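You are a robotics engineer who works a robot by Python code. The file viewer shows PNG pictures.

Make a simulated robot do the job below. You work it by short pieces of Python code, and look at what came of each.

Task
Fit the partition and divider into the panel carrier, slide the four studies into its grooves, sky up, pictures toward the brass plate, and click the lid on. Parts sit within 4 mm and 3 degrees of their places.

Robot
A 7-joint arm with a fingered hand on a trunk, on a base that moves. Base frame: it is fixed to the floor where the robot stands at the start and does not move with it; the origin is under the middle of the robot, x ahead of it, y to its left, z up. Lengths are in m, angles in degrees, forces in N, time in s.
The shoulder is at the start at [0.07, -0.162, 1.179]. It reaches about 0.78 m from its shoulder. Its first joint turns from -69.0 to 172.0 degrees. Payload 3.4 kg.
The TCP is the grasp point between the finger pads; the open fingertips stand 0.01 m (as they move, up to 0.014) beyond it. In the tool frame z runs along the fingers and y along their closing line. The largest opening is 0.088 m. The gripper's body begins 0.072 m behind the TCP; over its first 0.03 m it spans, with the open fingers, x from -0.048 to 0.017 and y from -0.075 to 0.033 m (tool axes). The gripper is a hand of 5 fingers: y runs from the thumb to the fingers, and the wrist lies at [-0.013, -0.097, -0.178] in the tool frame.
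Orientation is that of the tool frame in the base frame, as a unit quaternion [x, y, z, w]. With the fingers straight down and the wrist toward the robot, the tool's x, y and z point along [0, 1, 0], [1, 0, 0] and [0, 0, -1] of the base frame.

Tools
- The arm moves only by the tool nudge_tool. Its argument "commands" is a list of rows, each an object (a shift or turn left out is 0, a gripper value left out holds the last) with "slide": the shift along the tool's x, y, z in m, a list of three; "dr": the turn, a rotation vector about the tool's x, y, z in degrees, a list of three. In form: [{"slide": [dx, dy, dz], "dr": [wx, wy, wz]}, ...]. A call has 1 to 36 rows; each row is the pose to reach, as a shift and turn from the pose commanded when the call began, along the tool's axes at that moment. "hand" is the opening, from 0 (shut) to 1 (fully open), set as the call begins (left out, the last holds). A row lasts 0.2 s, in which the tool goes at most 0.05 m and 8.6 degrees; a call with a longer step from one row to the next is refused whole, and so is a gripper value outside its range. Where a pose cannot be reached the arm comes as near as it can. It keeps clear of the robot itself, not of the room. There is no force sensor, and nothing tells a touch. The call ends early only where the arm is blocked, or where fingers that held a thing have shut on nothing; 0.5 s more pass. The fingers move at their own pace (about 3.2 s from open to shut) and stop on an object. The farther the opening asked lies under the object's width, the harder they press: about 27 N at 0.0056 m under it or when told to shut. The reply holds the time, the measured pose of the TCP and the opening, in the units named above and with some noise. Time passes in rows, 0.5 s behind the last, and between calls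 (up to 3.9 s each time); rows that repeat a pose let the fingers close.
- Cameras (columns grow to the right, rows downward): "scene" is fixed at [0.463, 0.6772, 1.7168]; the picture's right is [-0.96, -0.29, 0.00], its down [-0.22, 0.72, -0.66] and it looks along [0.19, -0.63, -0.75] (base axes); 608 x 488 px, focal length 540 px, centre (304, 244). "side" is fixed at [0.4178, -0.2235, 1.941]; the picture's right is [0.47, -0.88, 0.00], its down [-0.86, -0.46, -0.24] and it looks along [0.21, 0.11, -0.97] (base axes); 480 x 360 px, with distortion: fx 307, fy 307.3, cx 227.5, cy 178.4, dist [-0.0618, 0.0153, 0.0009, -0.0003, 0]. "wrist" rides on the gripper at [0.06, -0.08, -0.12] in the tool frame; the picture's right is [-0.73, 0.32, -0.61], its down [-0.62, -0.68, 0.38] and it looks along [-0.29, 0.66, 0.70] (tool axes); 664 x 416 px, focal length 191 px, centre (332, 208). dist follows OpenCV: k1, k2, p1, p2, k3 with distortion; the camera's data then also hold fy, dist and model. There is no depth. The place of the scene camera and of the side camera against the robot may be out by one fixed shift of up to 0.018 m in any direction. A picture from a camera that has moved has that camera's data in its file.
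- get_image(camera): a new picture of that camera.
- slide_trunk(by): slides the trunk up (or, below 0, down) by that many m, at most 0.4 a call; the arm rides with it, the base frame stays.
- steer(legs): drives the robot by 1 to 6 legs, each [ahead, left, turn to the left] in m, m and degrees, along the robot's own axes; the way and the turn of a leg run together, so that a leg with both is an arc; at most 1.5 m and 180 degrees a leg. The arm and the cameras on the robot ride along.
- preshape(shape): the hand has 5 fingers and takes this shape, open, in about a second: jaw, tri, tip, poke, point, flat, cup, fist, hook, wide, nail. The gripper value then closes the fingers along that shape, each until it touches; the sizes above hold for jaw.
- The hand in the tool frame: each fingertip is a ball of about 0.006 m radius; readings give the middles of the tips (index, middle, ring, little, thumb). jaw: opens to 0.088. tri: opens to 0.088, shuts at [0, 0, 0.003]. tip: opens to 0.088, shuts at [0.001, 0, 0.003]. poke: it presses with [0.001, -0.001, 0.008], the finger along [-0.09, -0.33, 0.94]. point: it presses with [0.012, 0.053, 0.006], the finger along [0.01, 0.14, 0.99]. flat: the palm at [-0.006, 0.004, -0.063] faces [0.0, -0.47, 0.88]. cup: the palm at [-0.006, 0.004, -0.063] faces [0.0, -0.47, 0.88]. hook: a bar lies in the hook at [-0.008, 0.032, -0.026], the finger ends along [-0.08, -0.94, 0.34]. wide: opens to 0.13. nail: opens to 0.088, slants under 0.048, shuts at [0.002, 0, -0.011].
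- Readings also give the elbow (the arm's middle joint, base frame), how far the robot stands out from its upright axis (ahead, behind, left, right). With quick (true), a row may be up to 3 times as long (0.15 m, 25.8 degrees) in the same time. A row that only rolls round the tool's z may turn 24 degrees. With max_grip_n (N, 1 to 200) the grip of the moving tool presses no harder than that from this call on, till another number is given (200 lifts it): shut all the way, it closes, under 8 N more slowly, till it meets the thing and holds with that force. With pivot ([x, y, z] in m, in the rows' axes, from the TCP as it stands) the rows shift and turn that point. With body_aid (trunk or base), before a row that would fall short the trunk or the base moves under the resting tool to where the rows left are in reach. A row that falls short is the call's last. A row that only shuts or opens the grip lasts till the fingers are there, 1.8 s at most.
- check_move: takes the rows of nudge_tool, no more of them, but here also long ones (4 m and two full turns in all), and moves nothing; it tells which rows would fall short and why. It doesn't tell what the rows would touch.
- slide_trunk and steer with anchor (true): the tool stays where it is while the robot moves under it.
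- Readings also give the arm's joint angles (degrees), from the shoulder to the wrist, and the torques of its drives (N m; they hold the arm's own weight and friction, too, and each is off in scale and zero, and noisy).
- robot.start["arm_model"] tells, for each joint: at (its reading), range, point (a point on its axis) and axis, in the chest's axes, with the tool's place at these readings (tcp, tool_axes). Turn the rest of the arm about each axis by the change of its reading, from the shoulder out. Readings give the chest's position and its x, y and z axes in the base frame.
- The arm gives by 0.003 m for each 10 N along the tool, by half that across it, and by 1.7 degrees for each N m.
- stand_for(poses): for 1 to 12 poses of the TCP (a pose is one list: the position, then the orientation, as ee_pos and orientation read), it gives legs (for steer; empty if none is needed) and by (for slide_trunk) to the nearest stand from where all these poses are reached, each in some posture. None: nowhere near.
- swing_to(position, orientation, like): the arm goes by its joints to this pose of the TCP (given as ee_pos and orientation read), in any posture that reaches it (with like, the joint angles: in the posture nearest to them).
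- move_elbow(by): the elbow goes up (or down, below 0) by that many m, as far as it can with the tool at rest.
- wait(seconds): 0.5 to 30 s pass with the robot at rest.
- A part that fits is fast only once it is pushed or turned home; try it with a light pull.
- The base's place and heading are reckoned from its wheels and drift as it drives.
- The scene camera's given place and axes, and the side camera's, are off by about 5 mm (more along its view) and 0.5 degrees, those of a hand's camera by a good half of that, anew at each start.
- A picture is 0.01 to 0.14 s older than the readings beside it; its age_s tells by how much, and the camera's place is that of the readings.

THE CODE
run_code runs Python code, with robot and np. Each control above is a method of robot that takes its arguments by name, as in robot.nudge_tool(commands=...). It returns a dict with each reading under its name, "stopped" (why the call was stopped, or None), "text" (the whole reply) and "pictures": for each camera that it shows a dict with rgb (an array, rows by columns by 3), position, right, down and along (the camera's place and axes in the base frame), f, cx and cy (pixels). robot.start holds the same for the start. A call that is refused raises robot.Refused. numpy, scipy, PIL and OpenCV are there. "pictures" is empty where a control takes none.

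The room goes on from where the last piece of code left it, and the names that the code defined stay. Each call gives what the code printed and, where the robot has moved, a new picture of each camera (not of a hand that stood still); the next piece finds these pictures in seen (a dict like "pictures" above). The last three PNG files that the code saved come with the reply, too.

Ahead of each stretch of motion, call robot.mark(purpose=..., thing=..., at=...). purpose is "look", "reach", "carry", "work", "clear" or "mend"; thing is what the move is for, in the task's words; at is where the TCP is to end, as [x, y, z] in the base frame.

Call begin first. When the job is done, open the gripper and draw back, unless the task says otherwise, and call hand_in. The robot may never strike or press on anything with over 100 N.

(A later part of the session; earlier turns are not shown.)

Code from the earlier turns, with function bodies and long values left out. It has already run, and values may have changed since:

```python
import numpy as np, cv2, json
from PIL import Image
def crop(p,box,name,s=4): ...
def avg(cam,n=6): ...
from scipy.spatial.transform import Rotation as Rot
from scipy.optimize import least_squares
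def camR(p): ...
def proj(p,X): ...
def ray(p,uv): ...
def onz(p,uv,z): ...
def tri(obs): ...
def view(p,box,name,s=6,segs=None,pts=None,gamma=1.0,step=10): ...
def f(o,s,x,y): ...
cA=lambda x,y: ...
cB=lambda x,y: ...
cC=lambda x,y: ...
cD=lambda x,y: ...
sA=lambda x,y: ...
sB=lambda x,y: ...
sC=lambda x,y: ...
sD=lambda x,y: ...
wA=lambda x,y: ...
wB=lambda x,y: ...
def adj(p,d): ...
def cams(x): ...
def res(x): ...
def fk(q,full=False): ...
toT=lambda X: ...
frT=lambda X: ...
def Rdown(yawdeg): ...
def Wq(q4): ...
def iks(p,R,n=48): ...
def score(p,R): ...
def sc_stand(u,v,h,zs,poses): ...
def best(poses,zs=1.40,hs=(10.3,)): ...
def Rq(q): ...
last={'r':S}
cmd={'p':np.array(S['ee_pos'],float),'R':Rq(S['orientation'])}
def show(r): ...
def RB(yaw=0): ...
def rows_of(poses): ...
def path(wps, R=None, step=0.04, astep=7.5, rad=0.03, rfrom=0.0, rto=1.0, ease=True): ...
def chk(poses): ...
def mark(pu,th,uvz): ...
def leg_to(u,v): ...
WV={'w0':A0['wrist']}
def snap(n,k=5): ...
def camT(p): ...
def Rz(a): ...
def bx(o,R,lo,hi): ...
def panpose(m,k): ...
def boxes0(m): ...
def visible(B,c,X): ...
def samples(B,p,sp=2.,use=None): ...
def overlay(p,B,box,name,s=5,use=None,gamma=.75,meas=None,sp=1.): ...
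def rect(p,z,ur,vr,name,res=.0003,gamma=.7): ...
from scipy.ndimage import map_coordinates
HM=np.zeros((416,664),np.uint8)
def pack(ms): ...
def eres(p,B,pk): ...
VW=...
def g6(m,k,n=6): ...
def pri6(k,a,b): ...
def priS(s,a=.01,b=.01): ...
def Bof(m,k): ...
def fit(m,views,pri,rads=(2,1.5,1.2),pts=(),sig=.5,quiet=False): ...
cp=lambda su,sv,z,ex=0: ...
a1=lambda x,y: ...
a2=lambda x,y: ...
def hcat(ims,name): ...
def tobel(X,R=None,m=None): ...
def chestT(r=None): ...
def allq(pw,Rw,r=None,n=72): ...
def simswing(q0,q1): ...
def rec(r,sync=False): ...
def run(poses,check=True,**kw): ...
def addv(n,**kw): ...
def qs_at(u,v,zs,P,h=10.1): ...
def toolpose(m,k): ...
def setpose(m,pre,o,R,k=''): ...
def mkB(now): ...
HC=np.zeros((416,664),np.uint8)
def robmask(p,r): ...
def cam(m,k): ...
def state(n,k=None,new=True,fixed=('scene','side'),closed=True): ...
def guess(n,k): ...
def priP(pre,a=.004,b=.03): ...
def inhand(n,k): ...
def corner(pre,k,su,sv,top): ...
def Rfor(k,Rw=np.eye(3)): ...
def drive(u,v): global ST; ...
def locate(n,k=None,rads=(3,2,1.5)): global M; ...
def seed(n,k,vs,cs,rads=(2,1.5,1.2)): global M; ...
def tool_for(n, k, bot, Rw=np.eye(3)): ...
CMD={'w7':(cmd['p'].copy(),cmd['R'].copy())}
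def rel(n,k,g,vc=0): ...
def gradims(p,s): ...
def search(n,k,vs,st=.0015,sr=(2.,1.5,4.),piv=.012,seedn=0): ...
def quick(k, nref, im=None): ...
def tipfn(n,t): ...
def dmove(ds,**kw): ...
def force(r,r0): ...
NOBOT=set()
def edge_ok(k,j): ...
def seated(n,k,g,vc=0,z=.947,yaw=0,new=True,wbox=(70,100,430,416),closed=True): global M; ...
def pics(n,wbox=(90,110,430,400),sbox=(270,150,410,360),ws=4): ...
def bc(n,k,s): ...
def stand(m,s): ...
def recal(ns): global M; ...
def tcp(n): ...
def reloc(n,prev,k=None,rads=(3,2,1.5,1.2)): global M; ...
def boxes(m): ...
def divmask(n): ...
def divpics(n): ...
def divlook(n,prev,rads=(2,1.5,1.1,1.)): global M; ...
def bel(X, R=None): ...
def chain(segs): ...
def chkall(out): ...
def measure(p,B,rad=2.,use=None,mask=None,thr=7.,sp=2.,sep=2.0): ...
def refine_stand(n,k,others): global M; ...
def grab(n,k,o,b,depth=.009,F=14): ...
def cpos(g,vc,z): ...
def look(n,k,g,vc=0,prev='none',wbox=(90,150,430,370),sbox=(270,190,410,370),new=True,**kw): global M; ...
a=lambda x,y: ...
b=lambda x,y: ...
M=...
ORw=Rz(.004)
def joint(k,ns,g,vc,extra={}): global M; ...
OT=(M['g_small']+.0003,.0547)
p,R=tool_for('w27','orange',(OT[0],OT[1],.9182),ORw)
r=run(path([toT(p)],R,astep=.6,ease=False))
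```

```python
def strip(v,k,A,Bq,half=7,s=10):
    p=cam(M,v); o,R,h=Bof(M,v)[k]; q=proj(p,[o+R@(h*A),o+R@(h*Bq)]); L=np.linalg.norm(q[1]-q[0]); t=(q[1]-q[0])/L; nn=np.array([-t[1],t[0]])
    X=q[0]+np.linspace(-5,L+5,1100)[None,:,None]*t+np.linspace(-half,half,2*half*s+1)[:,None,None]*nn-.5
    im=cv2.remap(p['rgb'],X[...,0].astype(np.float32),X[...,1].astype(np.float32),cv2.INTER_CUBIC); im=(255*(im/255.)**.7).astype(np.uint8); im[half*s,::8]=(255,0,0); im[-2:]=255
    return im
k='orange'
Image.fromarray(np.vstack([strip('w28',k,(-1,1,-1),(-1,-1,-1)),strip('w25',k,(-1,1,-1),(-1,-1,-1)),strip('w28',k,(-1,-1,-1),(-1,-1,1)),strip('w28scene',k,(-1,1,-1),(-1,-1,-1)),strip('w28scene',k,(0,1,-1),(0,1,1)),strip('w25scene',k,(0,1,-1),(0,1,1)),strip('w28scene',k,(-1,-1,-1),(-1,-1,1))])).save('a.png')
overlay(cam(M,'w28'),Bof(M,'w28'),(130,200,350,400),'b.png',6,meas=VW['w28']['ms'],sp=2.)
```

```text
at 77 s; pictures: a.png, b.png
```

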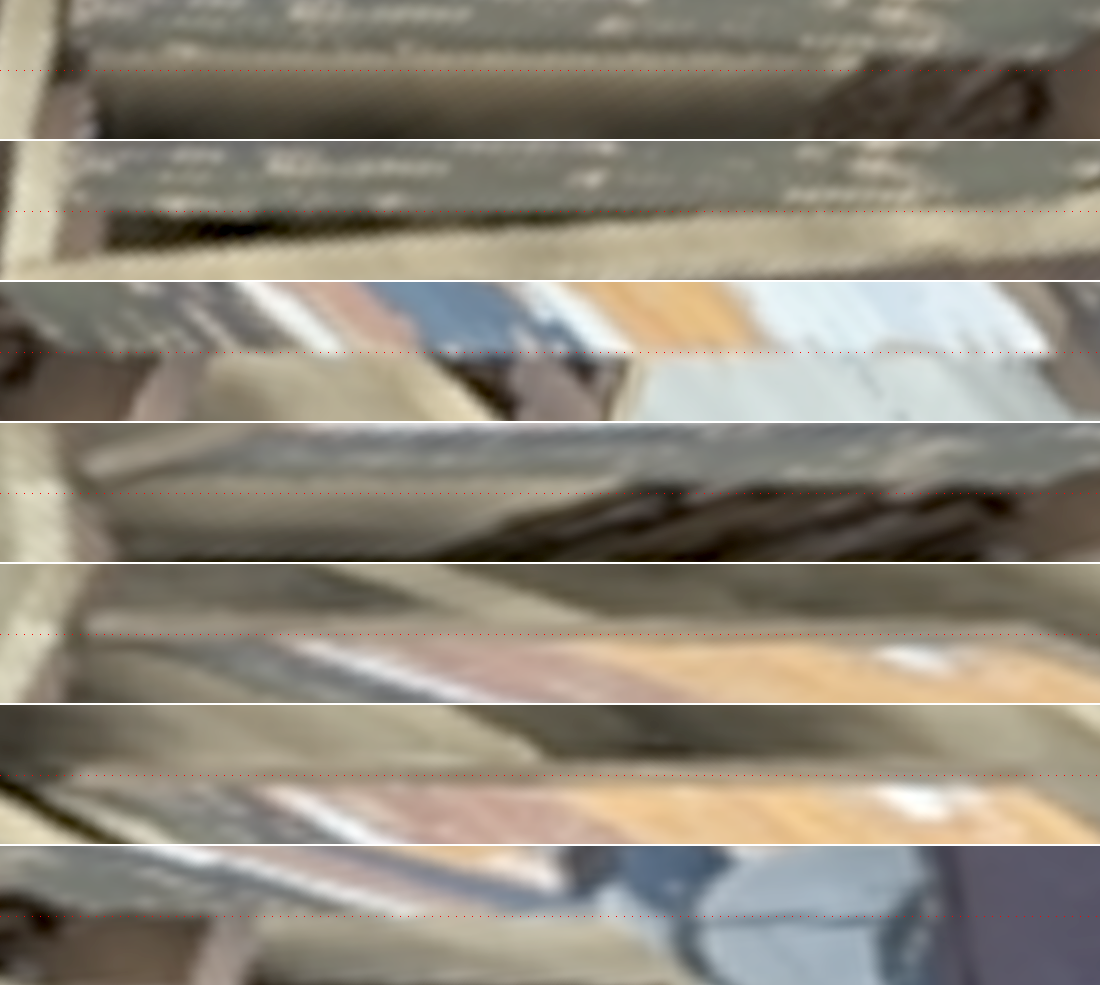

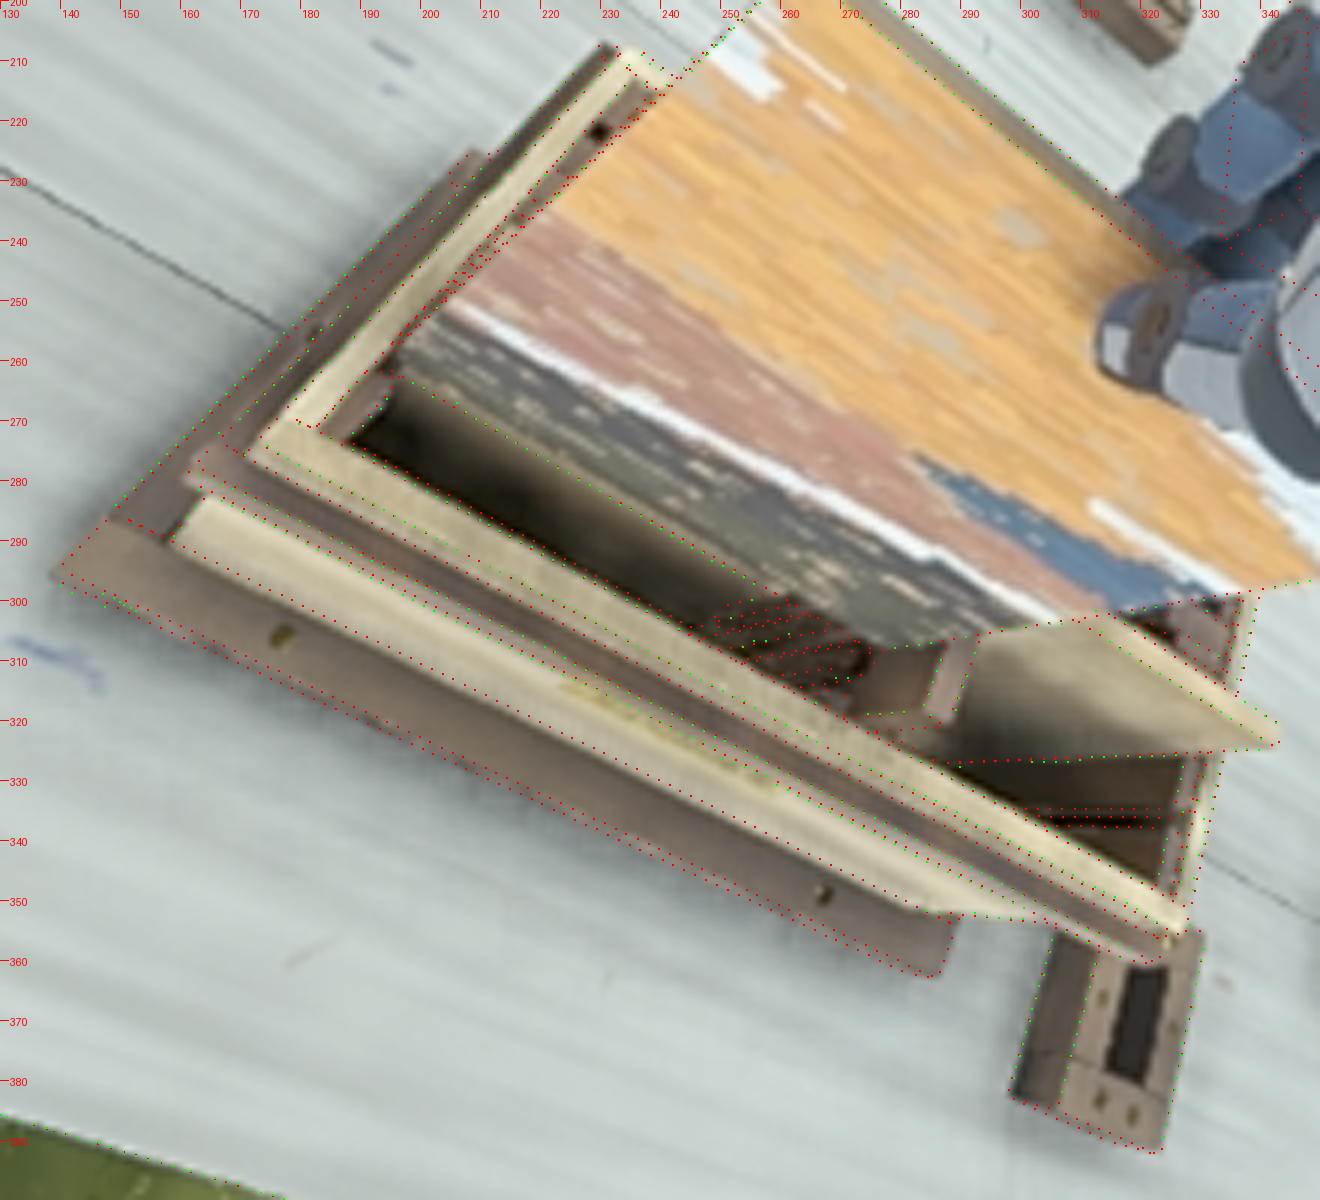

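```python
def face(m,k,n,L):
    o,R=panpose(m,k+'@'+n); return o+np.c_[np.full(len(L),-m[k+'_t']/2),L]@R.T
def backp(m,k,n,Q):
    p=cam(m,n); o,R=panpose(m,k+'@'+n); o=o-R[:,0]*m[k+'_t']/2
    d=np.c_[(Q[:,0]-p['cx'])/p['f'],(Q[:,1]-p['cy'])/p['f'],np.ones(len(Q))]@camR(p)
    X=p['position']+d*(((o-p['position'])@R[:,0])/(d@R[:,0]))[:,None]; return ((X-o)@R)[:,1:]
def track(k,n0,n):
    g0=cv2.cvtColor(WV[n0]['rgb'],cv2.COLOR_RGB2GRAY); g1=cv2.cvtColor(WV[n]['rgb'],cv2.COLOR_RGB2GRAY); w,h=M[k+'_w']/2,M[k+'_h']
    mk=np.zeros_like(g0); cv2.fillPoly(mk,[proj(cam(M,n0),face(M,k,n0,np.array([[w,0],[w,-h],[-w,-h],[-w,0]]))).astype(np.int32)],1)
    mk=cv2.erode(mk*(1-cv2.dilate(HC,np.ones((13,13),np.uint8))),np.ones((7,7),np.uint8))
    H=np.eye(3,dtype=np.float32)
    for s in(4,2,1,.5):
        F=lambda g:cv2.GaussianBlur(g.astype(np.float32),(0,0),s)-(cv2.GaussianBlur(g.astype(np.float32),(0,0),2.) if s<.8 else 0)
        cc,H=cv2.findTransformECC(F(g1),F(g0),H,cv2.MOTION_HOMOGRAPHY,(3,100,1e-6),mk,1)
    ys,xs=np.nonzero(mk); i=np.random.default_rng(0).choice(len(xs),60,replace=False); Q0=np.c_[xs[i],ys[i]].astype(float)
    Q1=cv2.perspectiveTransform(Q0[None],np.linalg.inv(H.astype(float)))[0]; print('  track',n0,n,round(cc,3))
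    return (k,n0,n,Q0+.5,Q1+.5)
def fit(m,views,pri,rads=(2,1.5,1.2),pts=(),sig=.5,quiet=False,trk=()):
    m=dict(m); ks=list(pri); mu=np.array([m.get(k,0) if pri[k][0] is None else pri[k][0] for k in ks],float); sg=np.array([pri[k][1] for k in ks])
    for rad in rads:
        PK={}
        for k in views:
            p=cam(m,k); ms=measure(p,Bof(m,k),rad,VW[k].get('use'),VW[k].get('mask',HM if 'st' in VW[k] else None),sep=VW[k].get('sep',2.)) if rad else []
            if 'spl' in p: VW[k]['p']['spl']=p['spl']
            VW[k]['ms']=ms; PK[k]=pack(ms)
        def rf(x):
            mm=dict(m);mm.update(zip(ks,mu+x*sg)); r=[x]; B0=None
            for k in views:
                if not PK[k]: continue
                if 'B' in VW[k]: B=Bof(mm,k)
                else: B=B0=B0 or boxes(mm)
                e=eres(cam(mm,k),B,PK[k]); r.append(np.sign(e)*.3*np.sqrt(np.log1p((e/.3)**2))/sig)
            for k,fn,uv in pts: r.append((proj(cam(mm,k),fn(mm))[0]-uv)/.4)
            for k,n0,n,Q0,Q1 in trk: r.append((proj(cam(mm,n),face(mm,k,n,backp(mm,k,n0,Q0)))-Q1).ravel()/.12)
            return np.concatenate(r)
        s=least_squares(rf,(np.array([m.get(k,0) for k in ks])-mu)/sg,max_nfev=25,ftol=1e-5)
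        m.update(zip(ks,mu+s.x*sg))
    sd_=np.sqrt(np.diag(np.linalg.inv(s.jac.T@s.jac)))*sg
    if not quiet:
        for k in views:
            e=eres(cam(m,k),Bof(m,k),PK[k]); print(k,len(e),'med|e| %.2f'%np.median(abs(e)) if len(e) else '',end='; ')
        print(); print(', '.join('%s %.1f±%.1f'%(k,m[k]*1e3,d*1e3) for k,d in zip(ks,sd_)))
    return m
TR={}
def joint(k,ns,g,vc,extra={}):
    global M
    pri={k+'_w':(None,.001),k+'_h':(None,.001),**extra}; vs=[]
    for n in ns[1:]:
        if n not in TR: TR[n]=track(k,ns[0],n)
        M=fit(M,[],priP(k+'@'+n),rads=(0,),quiet=True,trk=[TR[n]])
    for n in ns: vs+=[v for v in(n,n+'scene',n+'side') if v in VW]; pri.update(priP(k+'@'+n)); pri.update(pri6(n+'_d',.002,.004))
    M=fit(M,vs,pri,rads=(1.2,1.),quiet=True,trk=[TR[n] for n in ns[1:]]); print({s:round(float(M[k+s])*1e3,1) for s in('_w','_h','_t')},{s:round(float(M[s])*1e3,2) for s in extra})
    for n in ns: inhand(n,k); rel(n,k,g,vc)
def strips(n,k,name='a.png'):
    Image.fromarray(np.vstack([strip(n,k,(-1,1,-1),(-1,-1,-1)),strip(n,k,(-1,-1,-1),(-1,-1,1)),strip(n,k,(-1,1,-1),(-1,1,1)),strip(n,'wf',(1,1,1),(1,-1,1)),strip(n+'scene',k,(-1,1,-1),(-1,-1,-1)),strip(n+'scene',k,(0,1,-1),(0,1,1)),strip(n+'scene',k,(-1,-1,-1),(-1,-1,1)),strip(n+'scene','wf',(1,1,1),(1,-1,1))])).save(name)
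M['orange_t']=.0033
joint('orange',['w25','w26','w28'],*OT); strips('w28','orange')
```

```text
Traceback (most recent call last):
  File "code63", line 58, in <module>
    joint('orange',['w25','w26','w28'],*OT); strips('w28','orange')
    ~~~~~^^^^^^^^^^^^^^^^^^^^^^^^^^^^^^^^^^
  File "code63", line 50, in joint
    if n not in TR: TR[n]=track(k,ns[0],n)
                          ~~~~~^^^^^^^^^^^
  File "code63", line 15, in track
    cc,H=cv2.findTransformECC(F(g1),F(g0),H,cv2.MOTION_HOMOGRAPHY,(3,100,1e-6),mk,1)
         ~~~~~~~~~~~~~~~~~~~~^^^^^^^^^^^^^^^^^^^^^^^^^^^^^^^^^^^^^^^^^^^^^^^^^^^^^^^
cv2.error: OpenCV(4.12.0) /io/opencv/modules/video/src/ecc.cpp:589: error: (-7:Iterations do not converge) The algorithm stopped before its convergence. The correlation is going to be minimized. Images may be uncorrelated or non-overlapped in function 'findTransformECC'
at 77 s; pictures: none, as the robot has not moved
```

```python
def track(k,n0,n):
    w,h=M[k+'_w']/2,M[k+'_h']; C4=np.array([[w,0],[w,-h],[-w,-h],[-w,0]])
    c0=proj(cam(M,n0),face(M,k,n0,C4))
    mk=np.zeros((416,664),np.uint8); cv2.fillPoly(mk,[c0.astype(np.int32)],1)
    mk=cv2.erode(mk*(1-cv2.dilate(HC,np.ones((15,15),np.uint8))),np.ones((9,9),np.uint8))
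    ys,xs=np.nonzero(mk); Q=np.c_[xs,ys][::2]+.5; L=backp(M,k,n0,Q); pn=cam(M,n)
    def prep(im,s):
        im=im.astype(np.float32); return cv2.GaussianBlur(im,(0,0),s)-(cv2.GaussianBlur(im,(0,0),1.6) if s<.8 else 0)
    def smp(im,q):
        v=np.stack([map_coordinates(im[...,c],[q[:,1]-.5,q[:,0]-.5],order=1,mode='nearest') for c in range(3)],1); v=v-v.mean(0); return (v/v.std()).ravel()
    o,R=panpose(M,k+'@'+n); c=o+R@[0,0,-.012]; X=face(M,k,n,L)-c; X4=face(M,k,n,C4)-c; x=np.zeros(6)
    T=lambda x,X:X@Rot.from_rotvec(x[3:]*.01).as_matrix().T+c+x[:3]*.001
    for s in(5,2.5,1.2):
        t=smp(prep(WV[n0]['rgb'],s).astype(float),Q); im=prep(WV[n]['rgb'],s).astype(float)
        x=least_squares(lambda x:np.r_[smp(im,proj(pn,T(x,X)))-t,x[:3]*s],x,max_nfev=40).x
    c1=proj(pn,T(x,X4))
    def Hq(c1,Q):
        A=[];b=[]
        for (X_,Y_),(u,v) in zip(c0,c1): A+=[[X_,Y_,1,0,0,0,-u*X_,-u*Y_],[0,0,0,X_,Y_,1,-v*X_,-v*Y_]]; b+=[u,v]
        H=np.r_[np.linalg.solve(A,b),1].reshape(3,3); q=np.c_[Q,np.ones(len(Q))]@H.T; return q[:,:2]/q[:,2:]
    t=smp(prep(WV[n0]['rgb'],.7).astype(float),Q); im=prep(WV[n]['rgb'],.7).astype(float)
    s=least_squares(lambda d:smp(im,Hq(c1+d.reshape(4,2),Q))-t,np.zeros(8),max_nfev=40)
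    print('  track',n0,n,'corr %.3f'%(1-np.mean(s.fun**2)/2),x.round(1))
    Q0=Q[np.random.default_rng(0).choice(len(Q),60,replace=False)]
    return (k,n0,n,Q0,Hq(c1+s.x.reshape(4,2),Q0))
joint('orange',['w25','w26','w28'],*OT); strips('w28','orange')
```

```text
track w25 w26 corr 0.987 [ 0.2  0.2 -0.3  0.4  0.3  0.4]
  track w25 w28 corr 0.988 [-0.1  0.2  0.2 -0.6 -0.9 -0.2]
{'_w': 128.1, '_h': 180.2, '_t': 3.3} {}
w25 orange top in tool [-3.6455 -0.7465 -3.883 ] rot(u,v,z) [ 0.0608  5.2155 -3.7266]
   bottom corners [0.4948 0.1446 0.9586] [0.5028 0.2724 0.9582] top [0.5156 0.2081 1.1378]
  rel mm: bot- [-25.8 -62.4 958.6] bot+ [-17.6  65.4 958.2] botc [-21.7   1.5 958.4] top [  -4.8    1.  1137.8]
w26 orange top in tool [-3.2798 -0.1752 -3.1181] rot(u,v,z) [2.6331 5.3748 0.9896]
   bottom corners [0.5244 0.1548 0.9201] [0.5144 0.2824 0.9256] top [0.5205 0.2108 1.1029]
  rel mm: bot- [  3.9 -52.3 920.1] bot+ [ -5.9  75.4 925.6] botc [ -1.   11.6 922.8] top [   0.     3.8 1102.9]
w28 orange top in tool [-3.3163 -0.261  -3.1787] rot(u,v,z) [3.333  5.3578 0.612 ]
   bottom corners [0.5208 0.1429 0.9209] [0.5212 0.271  0.9206] top [0.5195 0.2074 1.1009]
  rel mm: bot- [  0.3 -64.2 920.9] bot+ [  0.8  63.9 920.6] botc [  0.6  -0.2 920.7] top [  -0.9    0.3 1100.9]
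at 77 s; pictures: a.png
```

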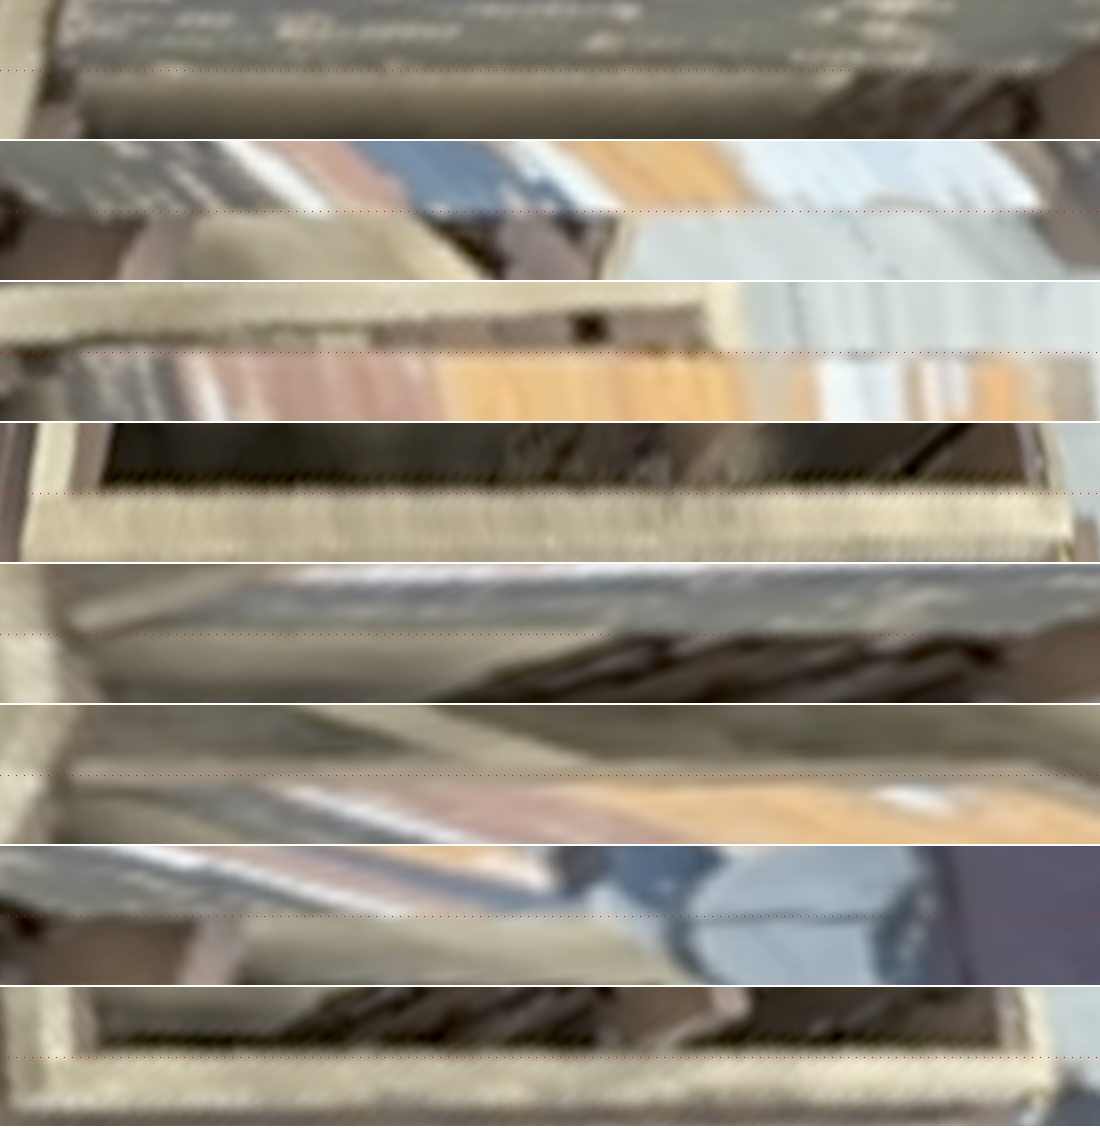

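```python
def relook(n,k,ns,g,vc,prev,wbox=(140,175,400,345)):
    global M
    CMD[n]=(cmd['p'].copy(),cmd['R'].copy())
    state(n,k); guess(n,k); reloc(n,prev,k); guess(n,k); VW[n+'scene']['sep']=1.2
    joint(k,ns+[n],g,vc); pics(n,wbox,(290,200,400,355),5); strips(n,k,'c.png')
r0=last['r']
r=dmove([(-.0006,0,-.001,.5),(-.0006,0,-.004,.5),(-.0006,0,-.007,.5),(-.0006,0,-.0095,.5)]); print('lag',toT(r['ee_pos']-cmd['p']),'F',force(r,r0),r['fingertips'])
relook('w29','orange',['w25'],*OT,'w28')
```

```text
t 77.8 stop None uvz [0.5249 0.2148 1.0796] yaw,rv,ru [-0.86 -5.68 -3.77] w 0.0001 
  q [84.7, 20.1, -122.9, 105.7, 32.0, -77.7, 118.0] tau [12.48, -0.48, 4.25, 0.64, -0.54, -0.25, 0.05] base [0.0541, 0.1652, 0.1] chest [0.056, 0.1622, 1.4345]
  EXTRA {"joints allow a turn about the tool's z of": [90.0, -70.0]}
lag [ 0.0011  0.002  -0.0015] F [-0.7  0.3  0.1] [[0.007, 0.0029, 0.004], [-0.0069, 0.004, 0.0026], [-0.0216, -0.0043, -0.0546], [-0.0308, -0.0036, -0.0602], [-0.0001, -0.0077, 0.0019]]
w29 cam in tool [ 0.0587 -0.0788 -0.1216] [-39.2288  45.7138 136.1564]
w29 1128 med|e| 0.19; 
w29_d0 -1.0±0.1, w29_d1 0.1±0.1, w29_d2 -0.9±0.1, w29_d3 -0.5±0.2, w29_d4 1.8±0.3, w29_d5 2.0±0.2
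  track w25 w29 corr 0.984 [-0.   0.6 -0.1 -0.4 -0.5  1.8]
{'_w': 128.1, '_h': 180.3, '_t': 3.3} {}
w25 orange top in tool [-3.8087 -0.6104 -3.6942] rot(u,v,z) [ 0.0997  5.2887 -3.6756]
   bottom corners [0.4947 0.1446 0.9583] [0.5026 0.2724 0.958 ] top [0.5157 0.2079 1.1376]
  rel mm: bot- [-25.8 -62.5 958.3] bot+ [-17.7  65.4 958. ] botc [-21.8   1.5 958.2] top [  -4.7    0.9 1137.6]
w29 orange top in tool [-3.0156 -0.1235 -2.8777] rot(u,v,z) [3.328  5.1162 1.7458]
   bottom corners [0.5221 0.1433 0.9111] [0.5195 0.2713 0.9103] top [0.5192 0.2083 1.091 ]
  rel mm: bot- [  1.6 -63.8 911.1] bot+ [ -0.8  64.3 910.3] botc [  0.4   0.2 910.7] top [  -1.2    1.3 1091. ]
at 78 s; pictures: scene, wrist, side, a.png, b.png, c.png
```

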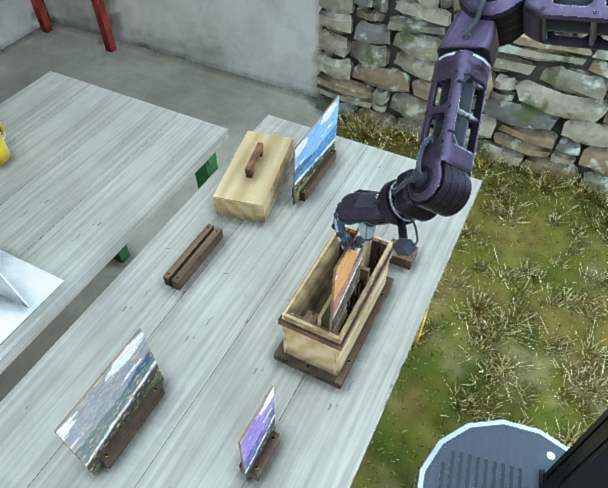

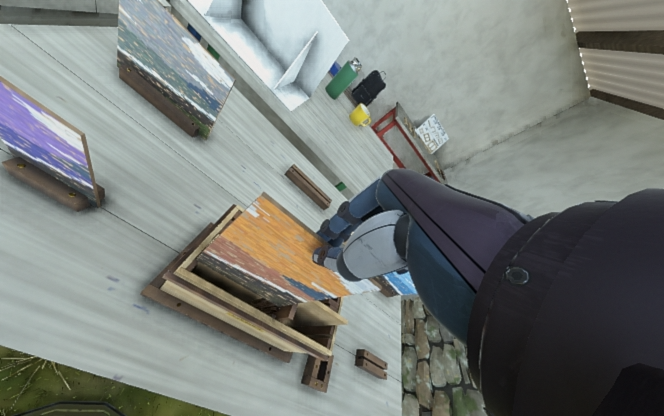

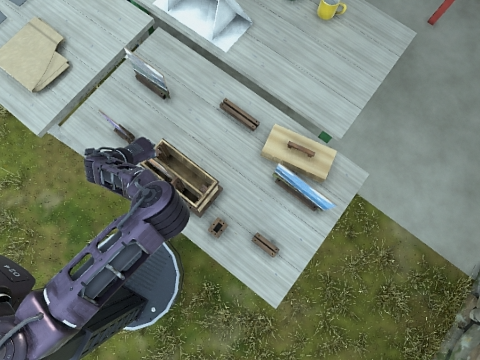

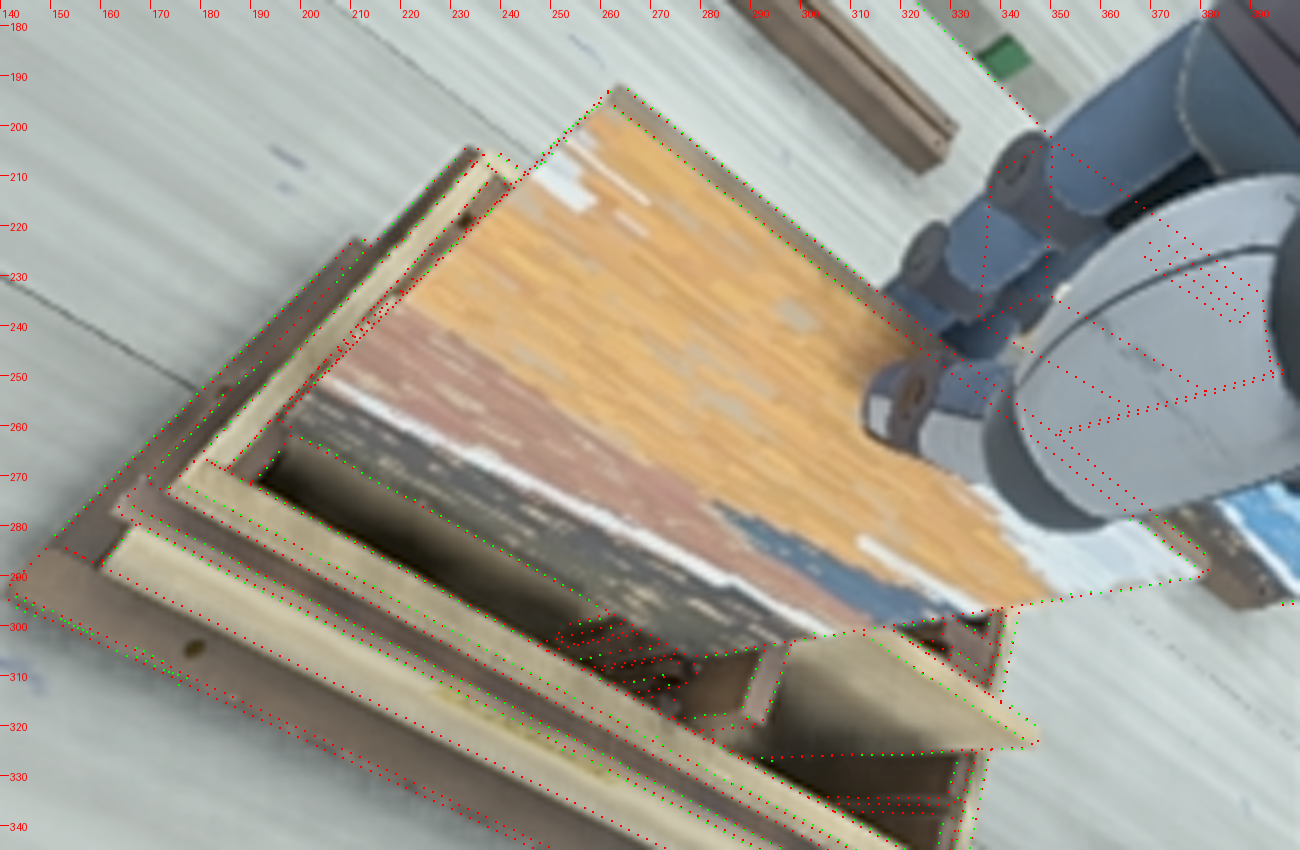

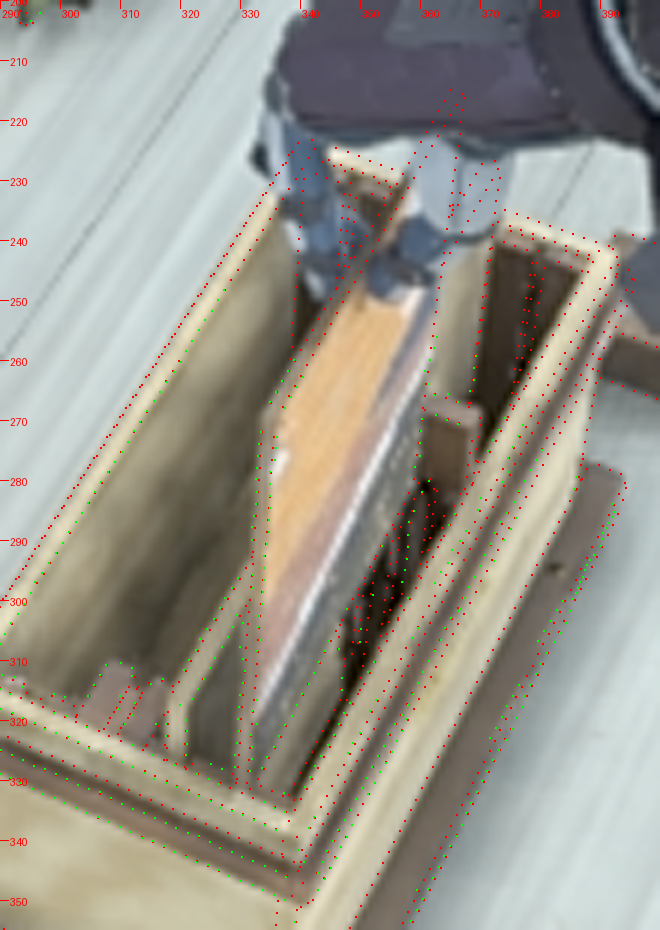

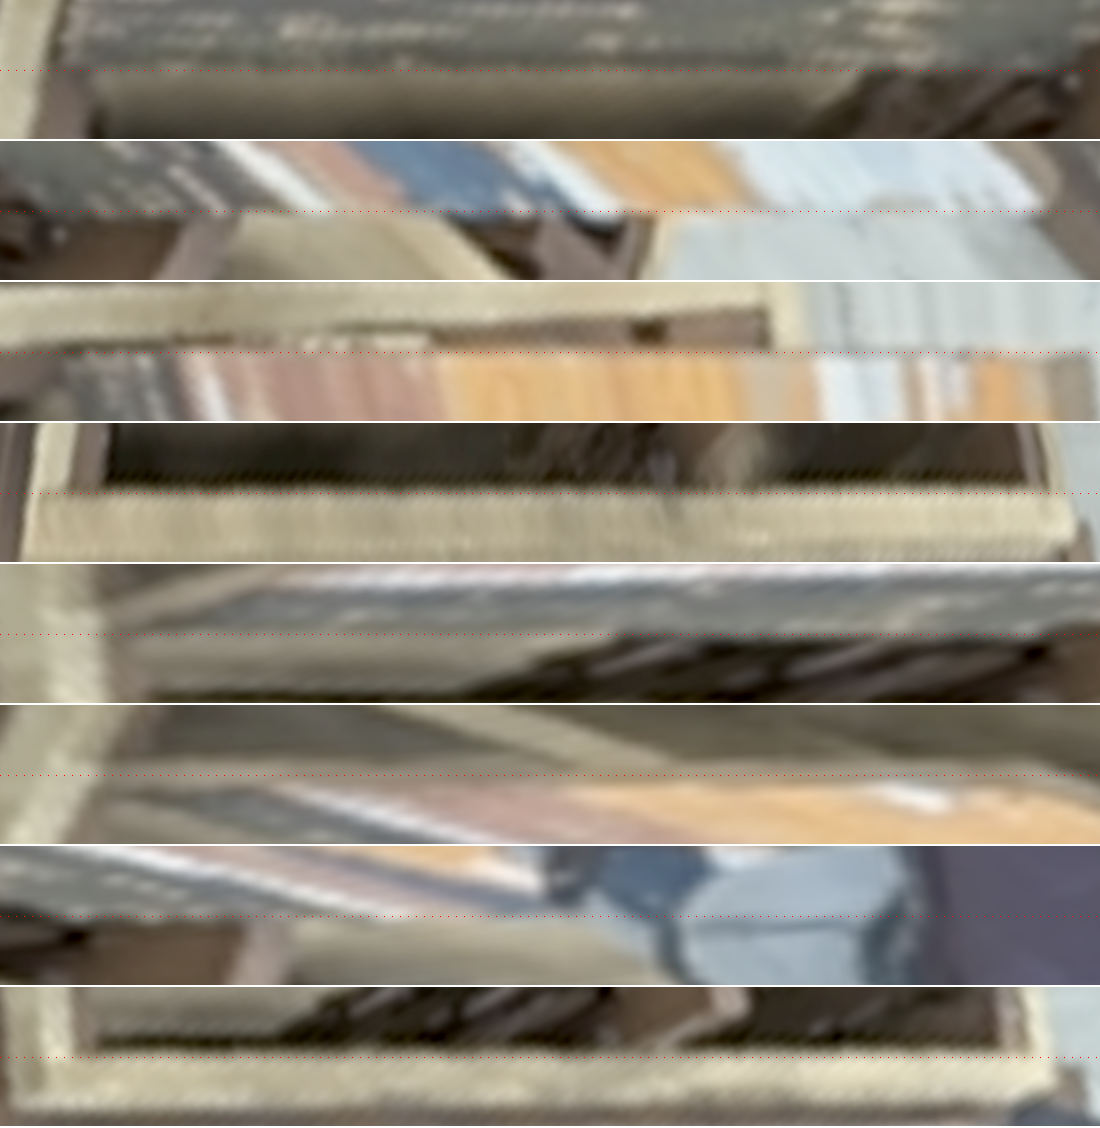

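```python
zs=np.cumsum([.005,.012,.018,.02,.02,.02,.017,.012,.007,.004,.002])
r=dmove([(.001*min(1,z/.04),-.001*min(1,z/.04),-z,-.8*min(1,z/.04)) for z in zs]); print('lag',toT(r['ee_pos']-cmd['p']),r['fingertips'])
def seated(n,k,g,vc,prev,z=.956,wbox=(70,100,430,416),closed=True):
    global M
    NOBOT.add(k); CMD[n]=(cmd['p'].copy(),cmd['R'].copy())
    vs=state(n,k,closed=closed); pre=k+'@'+n
    setpose(M,pre,cpos(g,vc,z),Rz(M['cyaw'])); reloc(n,prev,k)
    M=fit(M,vs,{pre+'_u':(None,.0005),pre+'_v':(None,.001),pre+'_z':(None,.004),pre+'_yaw':(None,.006),pre+'_rv':(None,.004),pre+'_ru':(None,.01)},rads=(3,2,1.5,1.2)); inhand(n,k); rel(n,k,g,vc); pics(n,wbox,(270,190,410,390))
seated('w30','orange',*OT,'w29')
```

```text
t 80.3 stop None uvz [0.5259 0.2138 0.9432] yaw,rv,ru [-1.37 -6.07 -3.84] w 0.0001 
  q [65.4, 13.6, -124.9, 80.7, 19.1, -67.1, 120.7] tau [11.63, -0.11, 3.11, 0.81, -0.5, -0.13, 0.05] base [0.0541, 0.1652, 0.1] chest [0.0551, 0.1633, 1.4336]
  EXTRA {"joints allow a turn about the tool's z of": [80.0, -140.0]}
lag [ 0.001   0.002  -0.0009] [[0.007, 0.0029, 0.004], [-0.0069, 0.004, 0.0026], [-0.0216, -0.0043, -0.0546], [-0.0308, -0.0036, -0.0602], [-0.0001, -0.0077, 0.0019]]
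w30 cam in tool [ 0.0591 -0.0788 -0.12  ] [-39.4246  45.5228 136.0257]
w30 1439 med|e| 0.19; 
w30_d0 -1.6±0.1, w30_d1 -0.0±0.1, w30_d2 1.5±0.1, w30_d3 1.7±0.3, w30_d4 1.2±0.2, w30_d5 1.1±0.2
w30 1543 med|e| 0.20; w30scene 1095 med|e| 0.10; w30side 619 med|e| 0.10; 
orange@w30_u 519.9±0.2, orange@w30_v 206.7±0.1, orange@w30_z 954.9±0.3, orange@w30_yaw -2.9±2.6, orange@w30_rv -0.6±3.9, orange@w30_ru -1.2±3.5
w30 orange top in tool [-3.4678  0.4125 -2.3715] rot(u,v,z) [3.6551 5.9948 0.929 ]
   bottom corners [0.5199 0.1425 0.7747] [0.5202 0.2705 0.7746] top [0.5199 0.2067 0.9549]
  rel mm: bot- [ -0.7 -64.6 774.7] bot+ [ -0.1  63.5 774.6] botc [ -0.4  -0.6 774.7] top [ -0.5  -0.4 954.9]
at 80 s; pictures: scene, wrist, side, a.png, b.png
```

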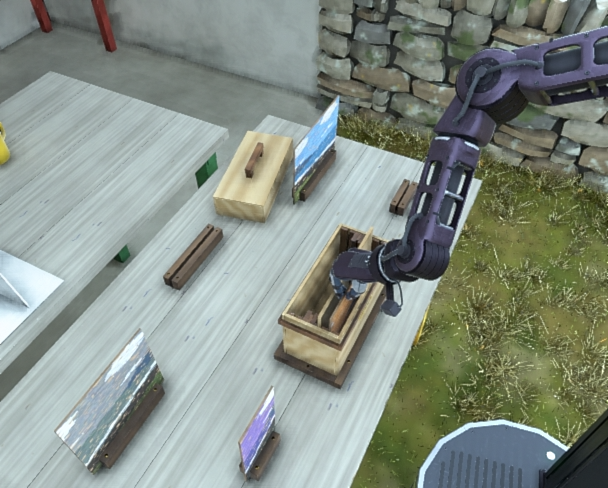

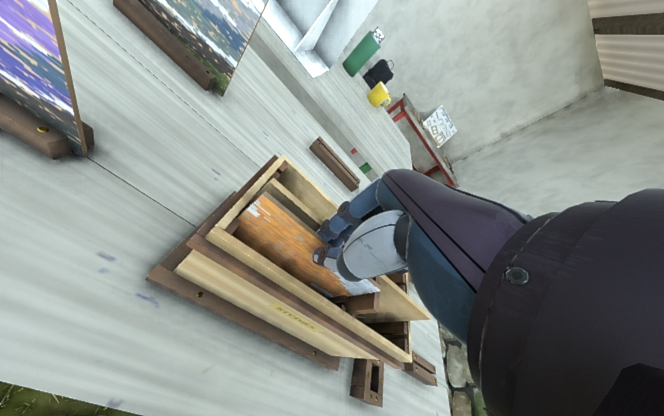

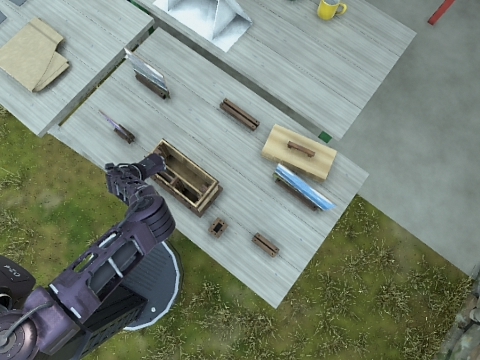

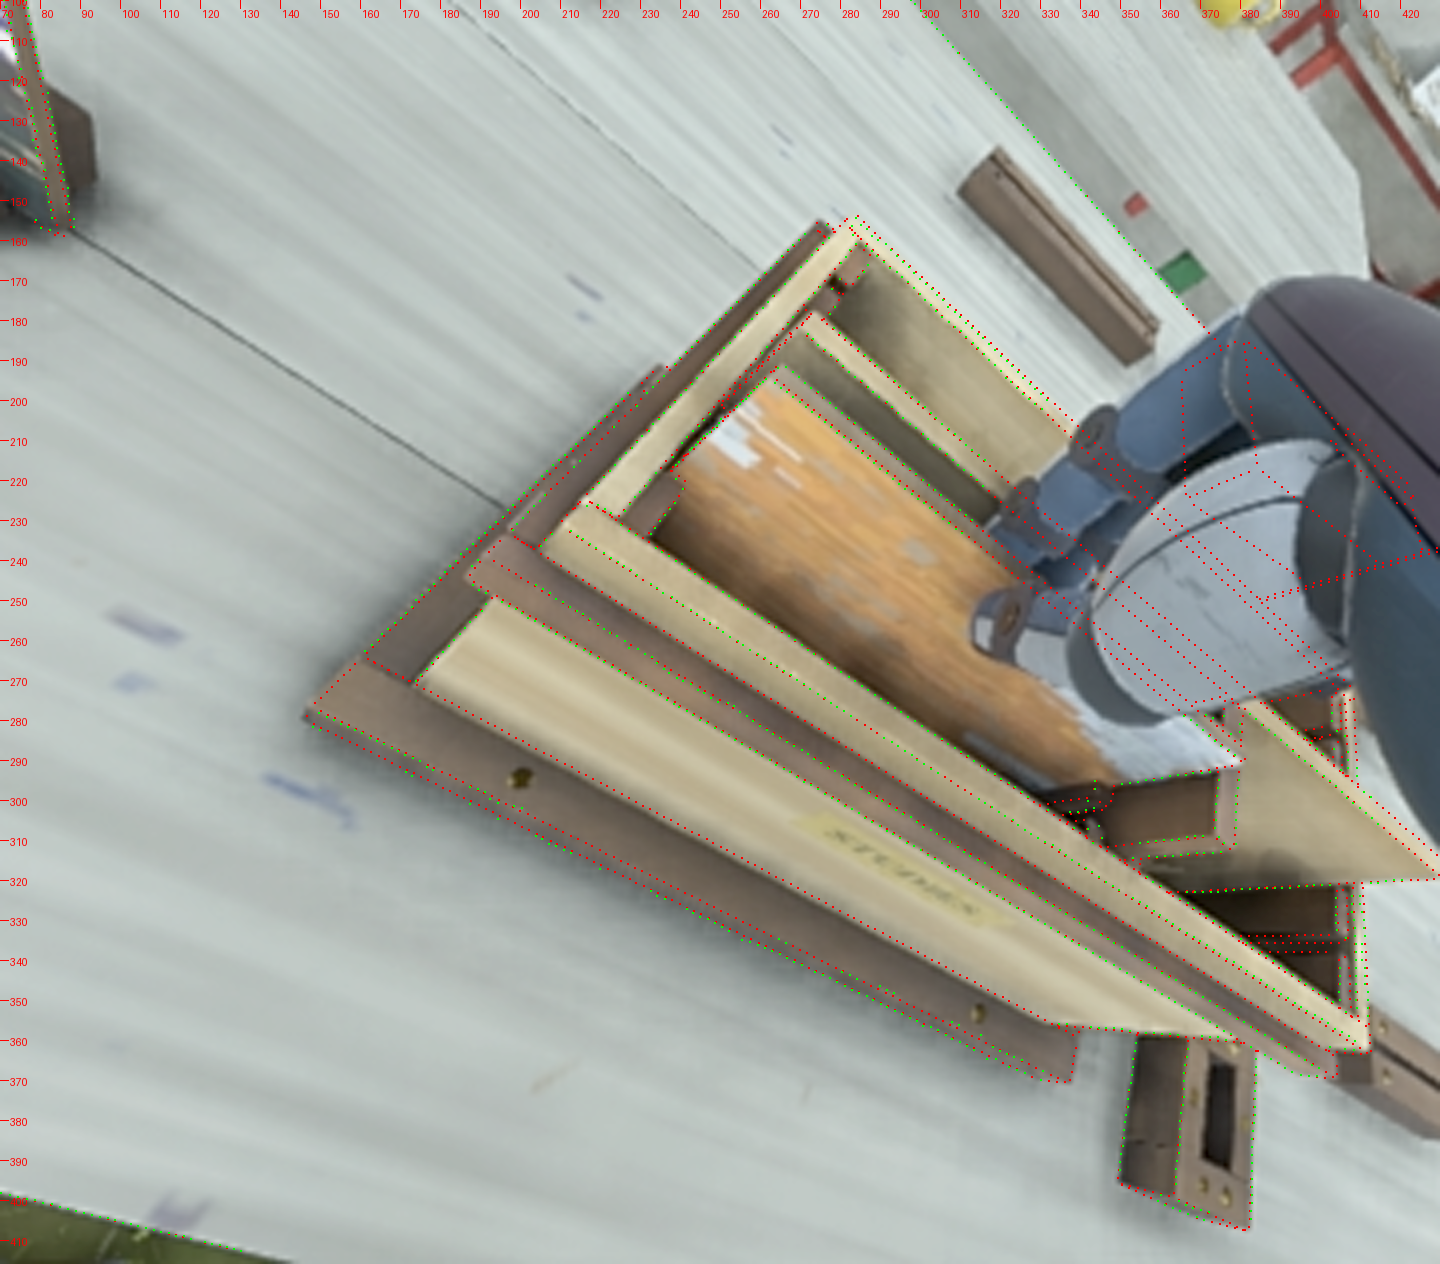

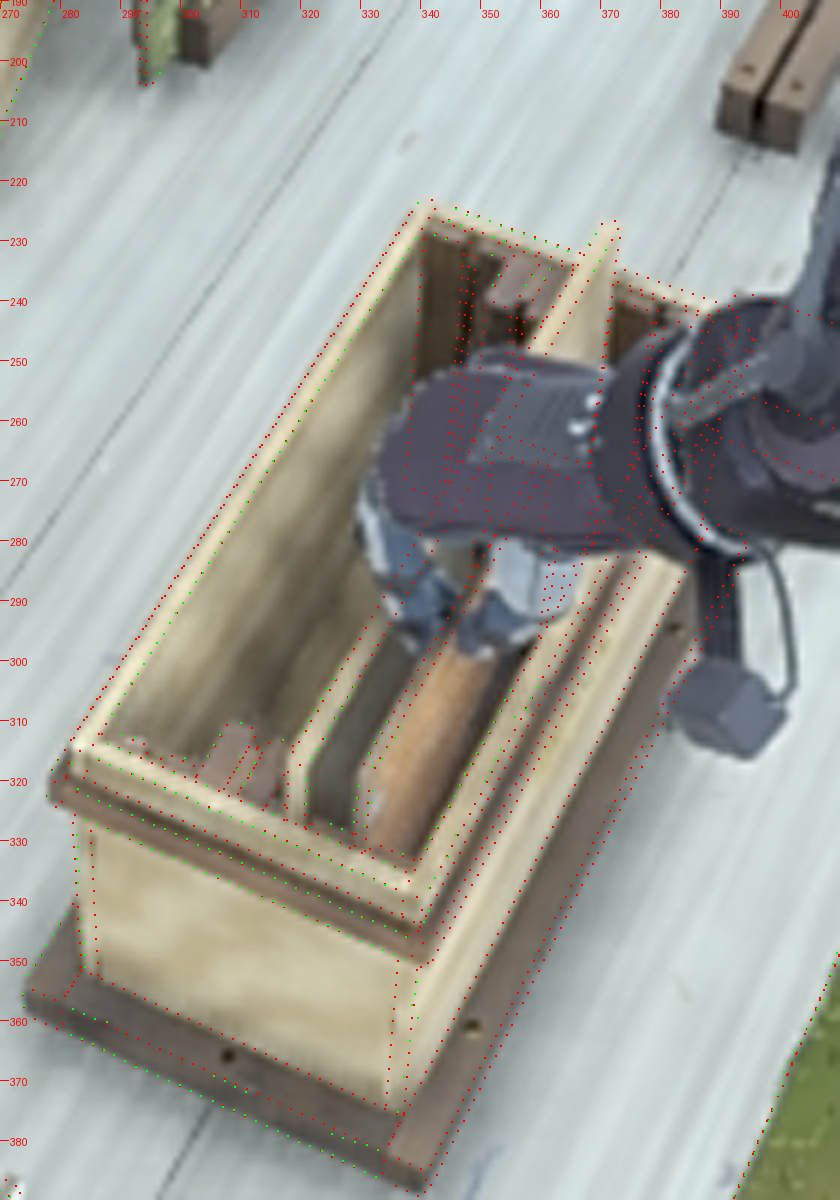

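```python
mark('work','orange study',toT(cmd['p'])-[0,0,.0025])
r0=last['r']; r=dmove([(0,0,-.0025)]); print('lag',toT(r['ee_pos']-cmd['p']),'F',force(r,r0))
J={'pp':[(.552,.475,.938,0),(.552,.475,1.0,0),(.53,.36,1.135,0)],'pl':[(.525,.09,1.13,0),(.525,.09,1.1,-5),(.525,.09,.944,0)],
'gp':[(.80,.535,.938,0),(.80,.535,1.0,0)],'gl':[(.567,.16,1.13,0),(.567,.16,1.1,-5),(.567,.16,.944,0)],
'bp':[(.797,-.217,.938,0),(.79,-.217,1.0,0)],'bl':[(.593,.16,1.14,0),(.593,.16,1.1,-5),(.593,.16,.944,0)]}
for ks in(('pp','pl'),('pp','pl','gl'),('gp','gl'),('pp','pl','gp','gl'),('bp','bl')):
    ps=sum([J[k] for k in ks],[])
    for hs in((10.4,),(-10,),(-25,)): print(ks,best(ps,1.434,hs)[:2])
```

```text
t 80.7 stop None uvz [0.5256 0.2136 0.9428] yaw,rv,ru [-1.45 -6.07 -3.84] w 0.0001 
  q [65.2, 13.6, -124.9, 80.6, 18.9, -67.0, 120.8] tau [9.72, -0.65, 2.41, 0.49, -0.11, 0.06, 0.0] base [0.0541, 0.1652, 0.1] chest [0.0547, 0.1634, 1.4337]
  EXTRA {"joints allow a turn about the tool's z of": [80.0, -130.0]}
lag [0.0008 0.0018 0.0012] F [ 0.1  0.1 -4.1]
('pp', 'pl') [(array([ 0. ,  0.5, 10.4]), 24.1), (array([ 0.02 ,  0.525, 10.4  ]), 22.7)]
('pp', 'pl') [(array([  0.04,   0.5 , -10.  ]), 24.7), (array([  0.02 ,   0.475, -10.   ]), 24.0)]
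('pp', 'pl') [(array([  0.1  ,   0.525, -25.   ]), 23.0), (array([  0.1 ,   0.55, -25.  ]), 22.8)]
('pp', 'pl', 'gl') [(array([ 0. ,  0.5, 10.4]), 24.1), (array([ 0.02 ,  0.525, 10.4  ]), 22.7)]
('pp', 'pl', 'gl') [(array([  0.04,   0.5 , -10.  ]), 24.7), (array([  0.02 ,   0.475, -10.   ]), 24.0)]
('pp', 'pl', 'gl') [(array([  0.1  ,   0.525, -25.   ]), 23.0), (array([  0.1 ,   0.55, -25.  ]), 22.8)]
('gp', 'gl') [(array([ 0.18 ,  0.675, 10.4  ]), 21.6), (array([ 0.16 ,  0.675, 10.4  ]), 21.0)]
('gp', 'gl') [(array([  0.26,   0.7 , -10.  ]), 33.8), (array([  0.26 ,   0.675, -10.   ]), 32.6)]
('gp', 'gl') [(array([  0.32,   0.7 , -25.  ]), 34.3), (array([  0.3,   0.7, -25. ]), 32.7)]
('pp', 'pl', 'gp', 'gl') [(array([ 0.16,  0.65, 10.4 ]), 7.0), (array([ 0.14,  0.65, 10.4 ]), 7.0)]
('pp', 'pl', 'gp', 'gl') [(array([  0.2  ,   0.675, -10.   ]), 8.6), (array([  0.22 ,   0.675, -10.   ]), 6.4)]
('pp', 'pl', 'gp', 'gl') [(array([  0.26 ,   0.675, -25.   ]), 6.5), (array([  0.24 ,   0.675, -25.   ]), 5.7)]
('bp', 'bl') [(array([ 0.16, -0.  , 10.4 ]), 11.7), (array([ 0.16 , -0.025, 10.4  ]), 10.5)]
('bp', 'bl') [(array([  0.22,   0.1 , -10.  ]), 5.5), (array([  0.22 ,   0.075, -10.   ]), 5.0)]
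('bp', 'bl') [(array([  0.28,   0.15, -25.  ]), 0.3), (array([  0.3  ,   0.175, -25.   ]), -1.9)]
at 81 s; pictures: scene, wrist, side
```

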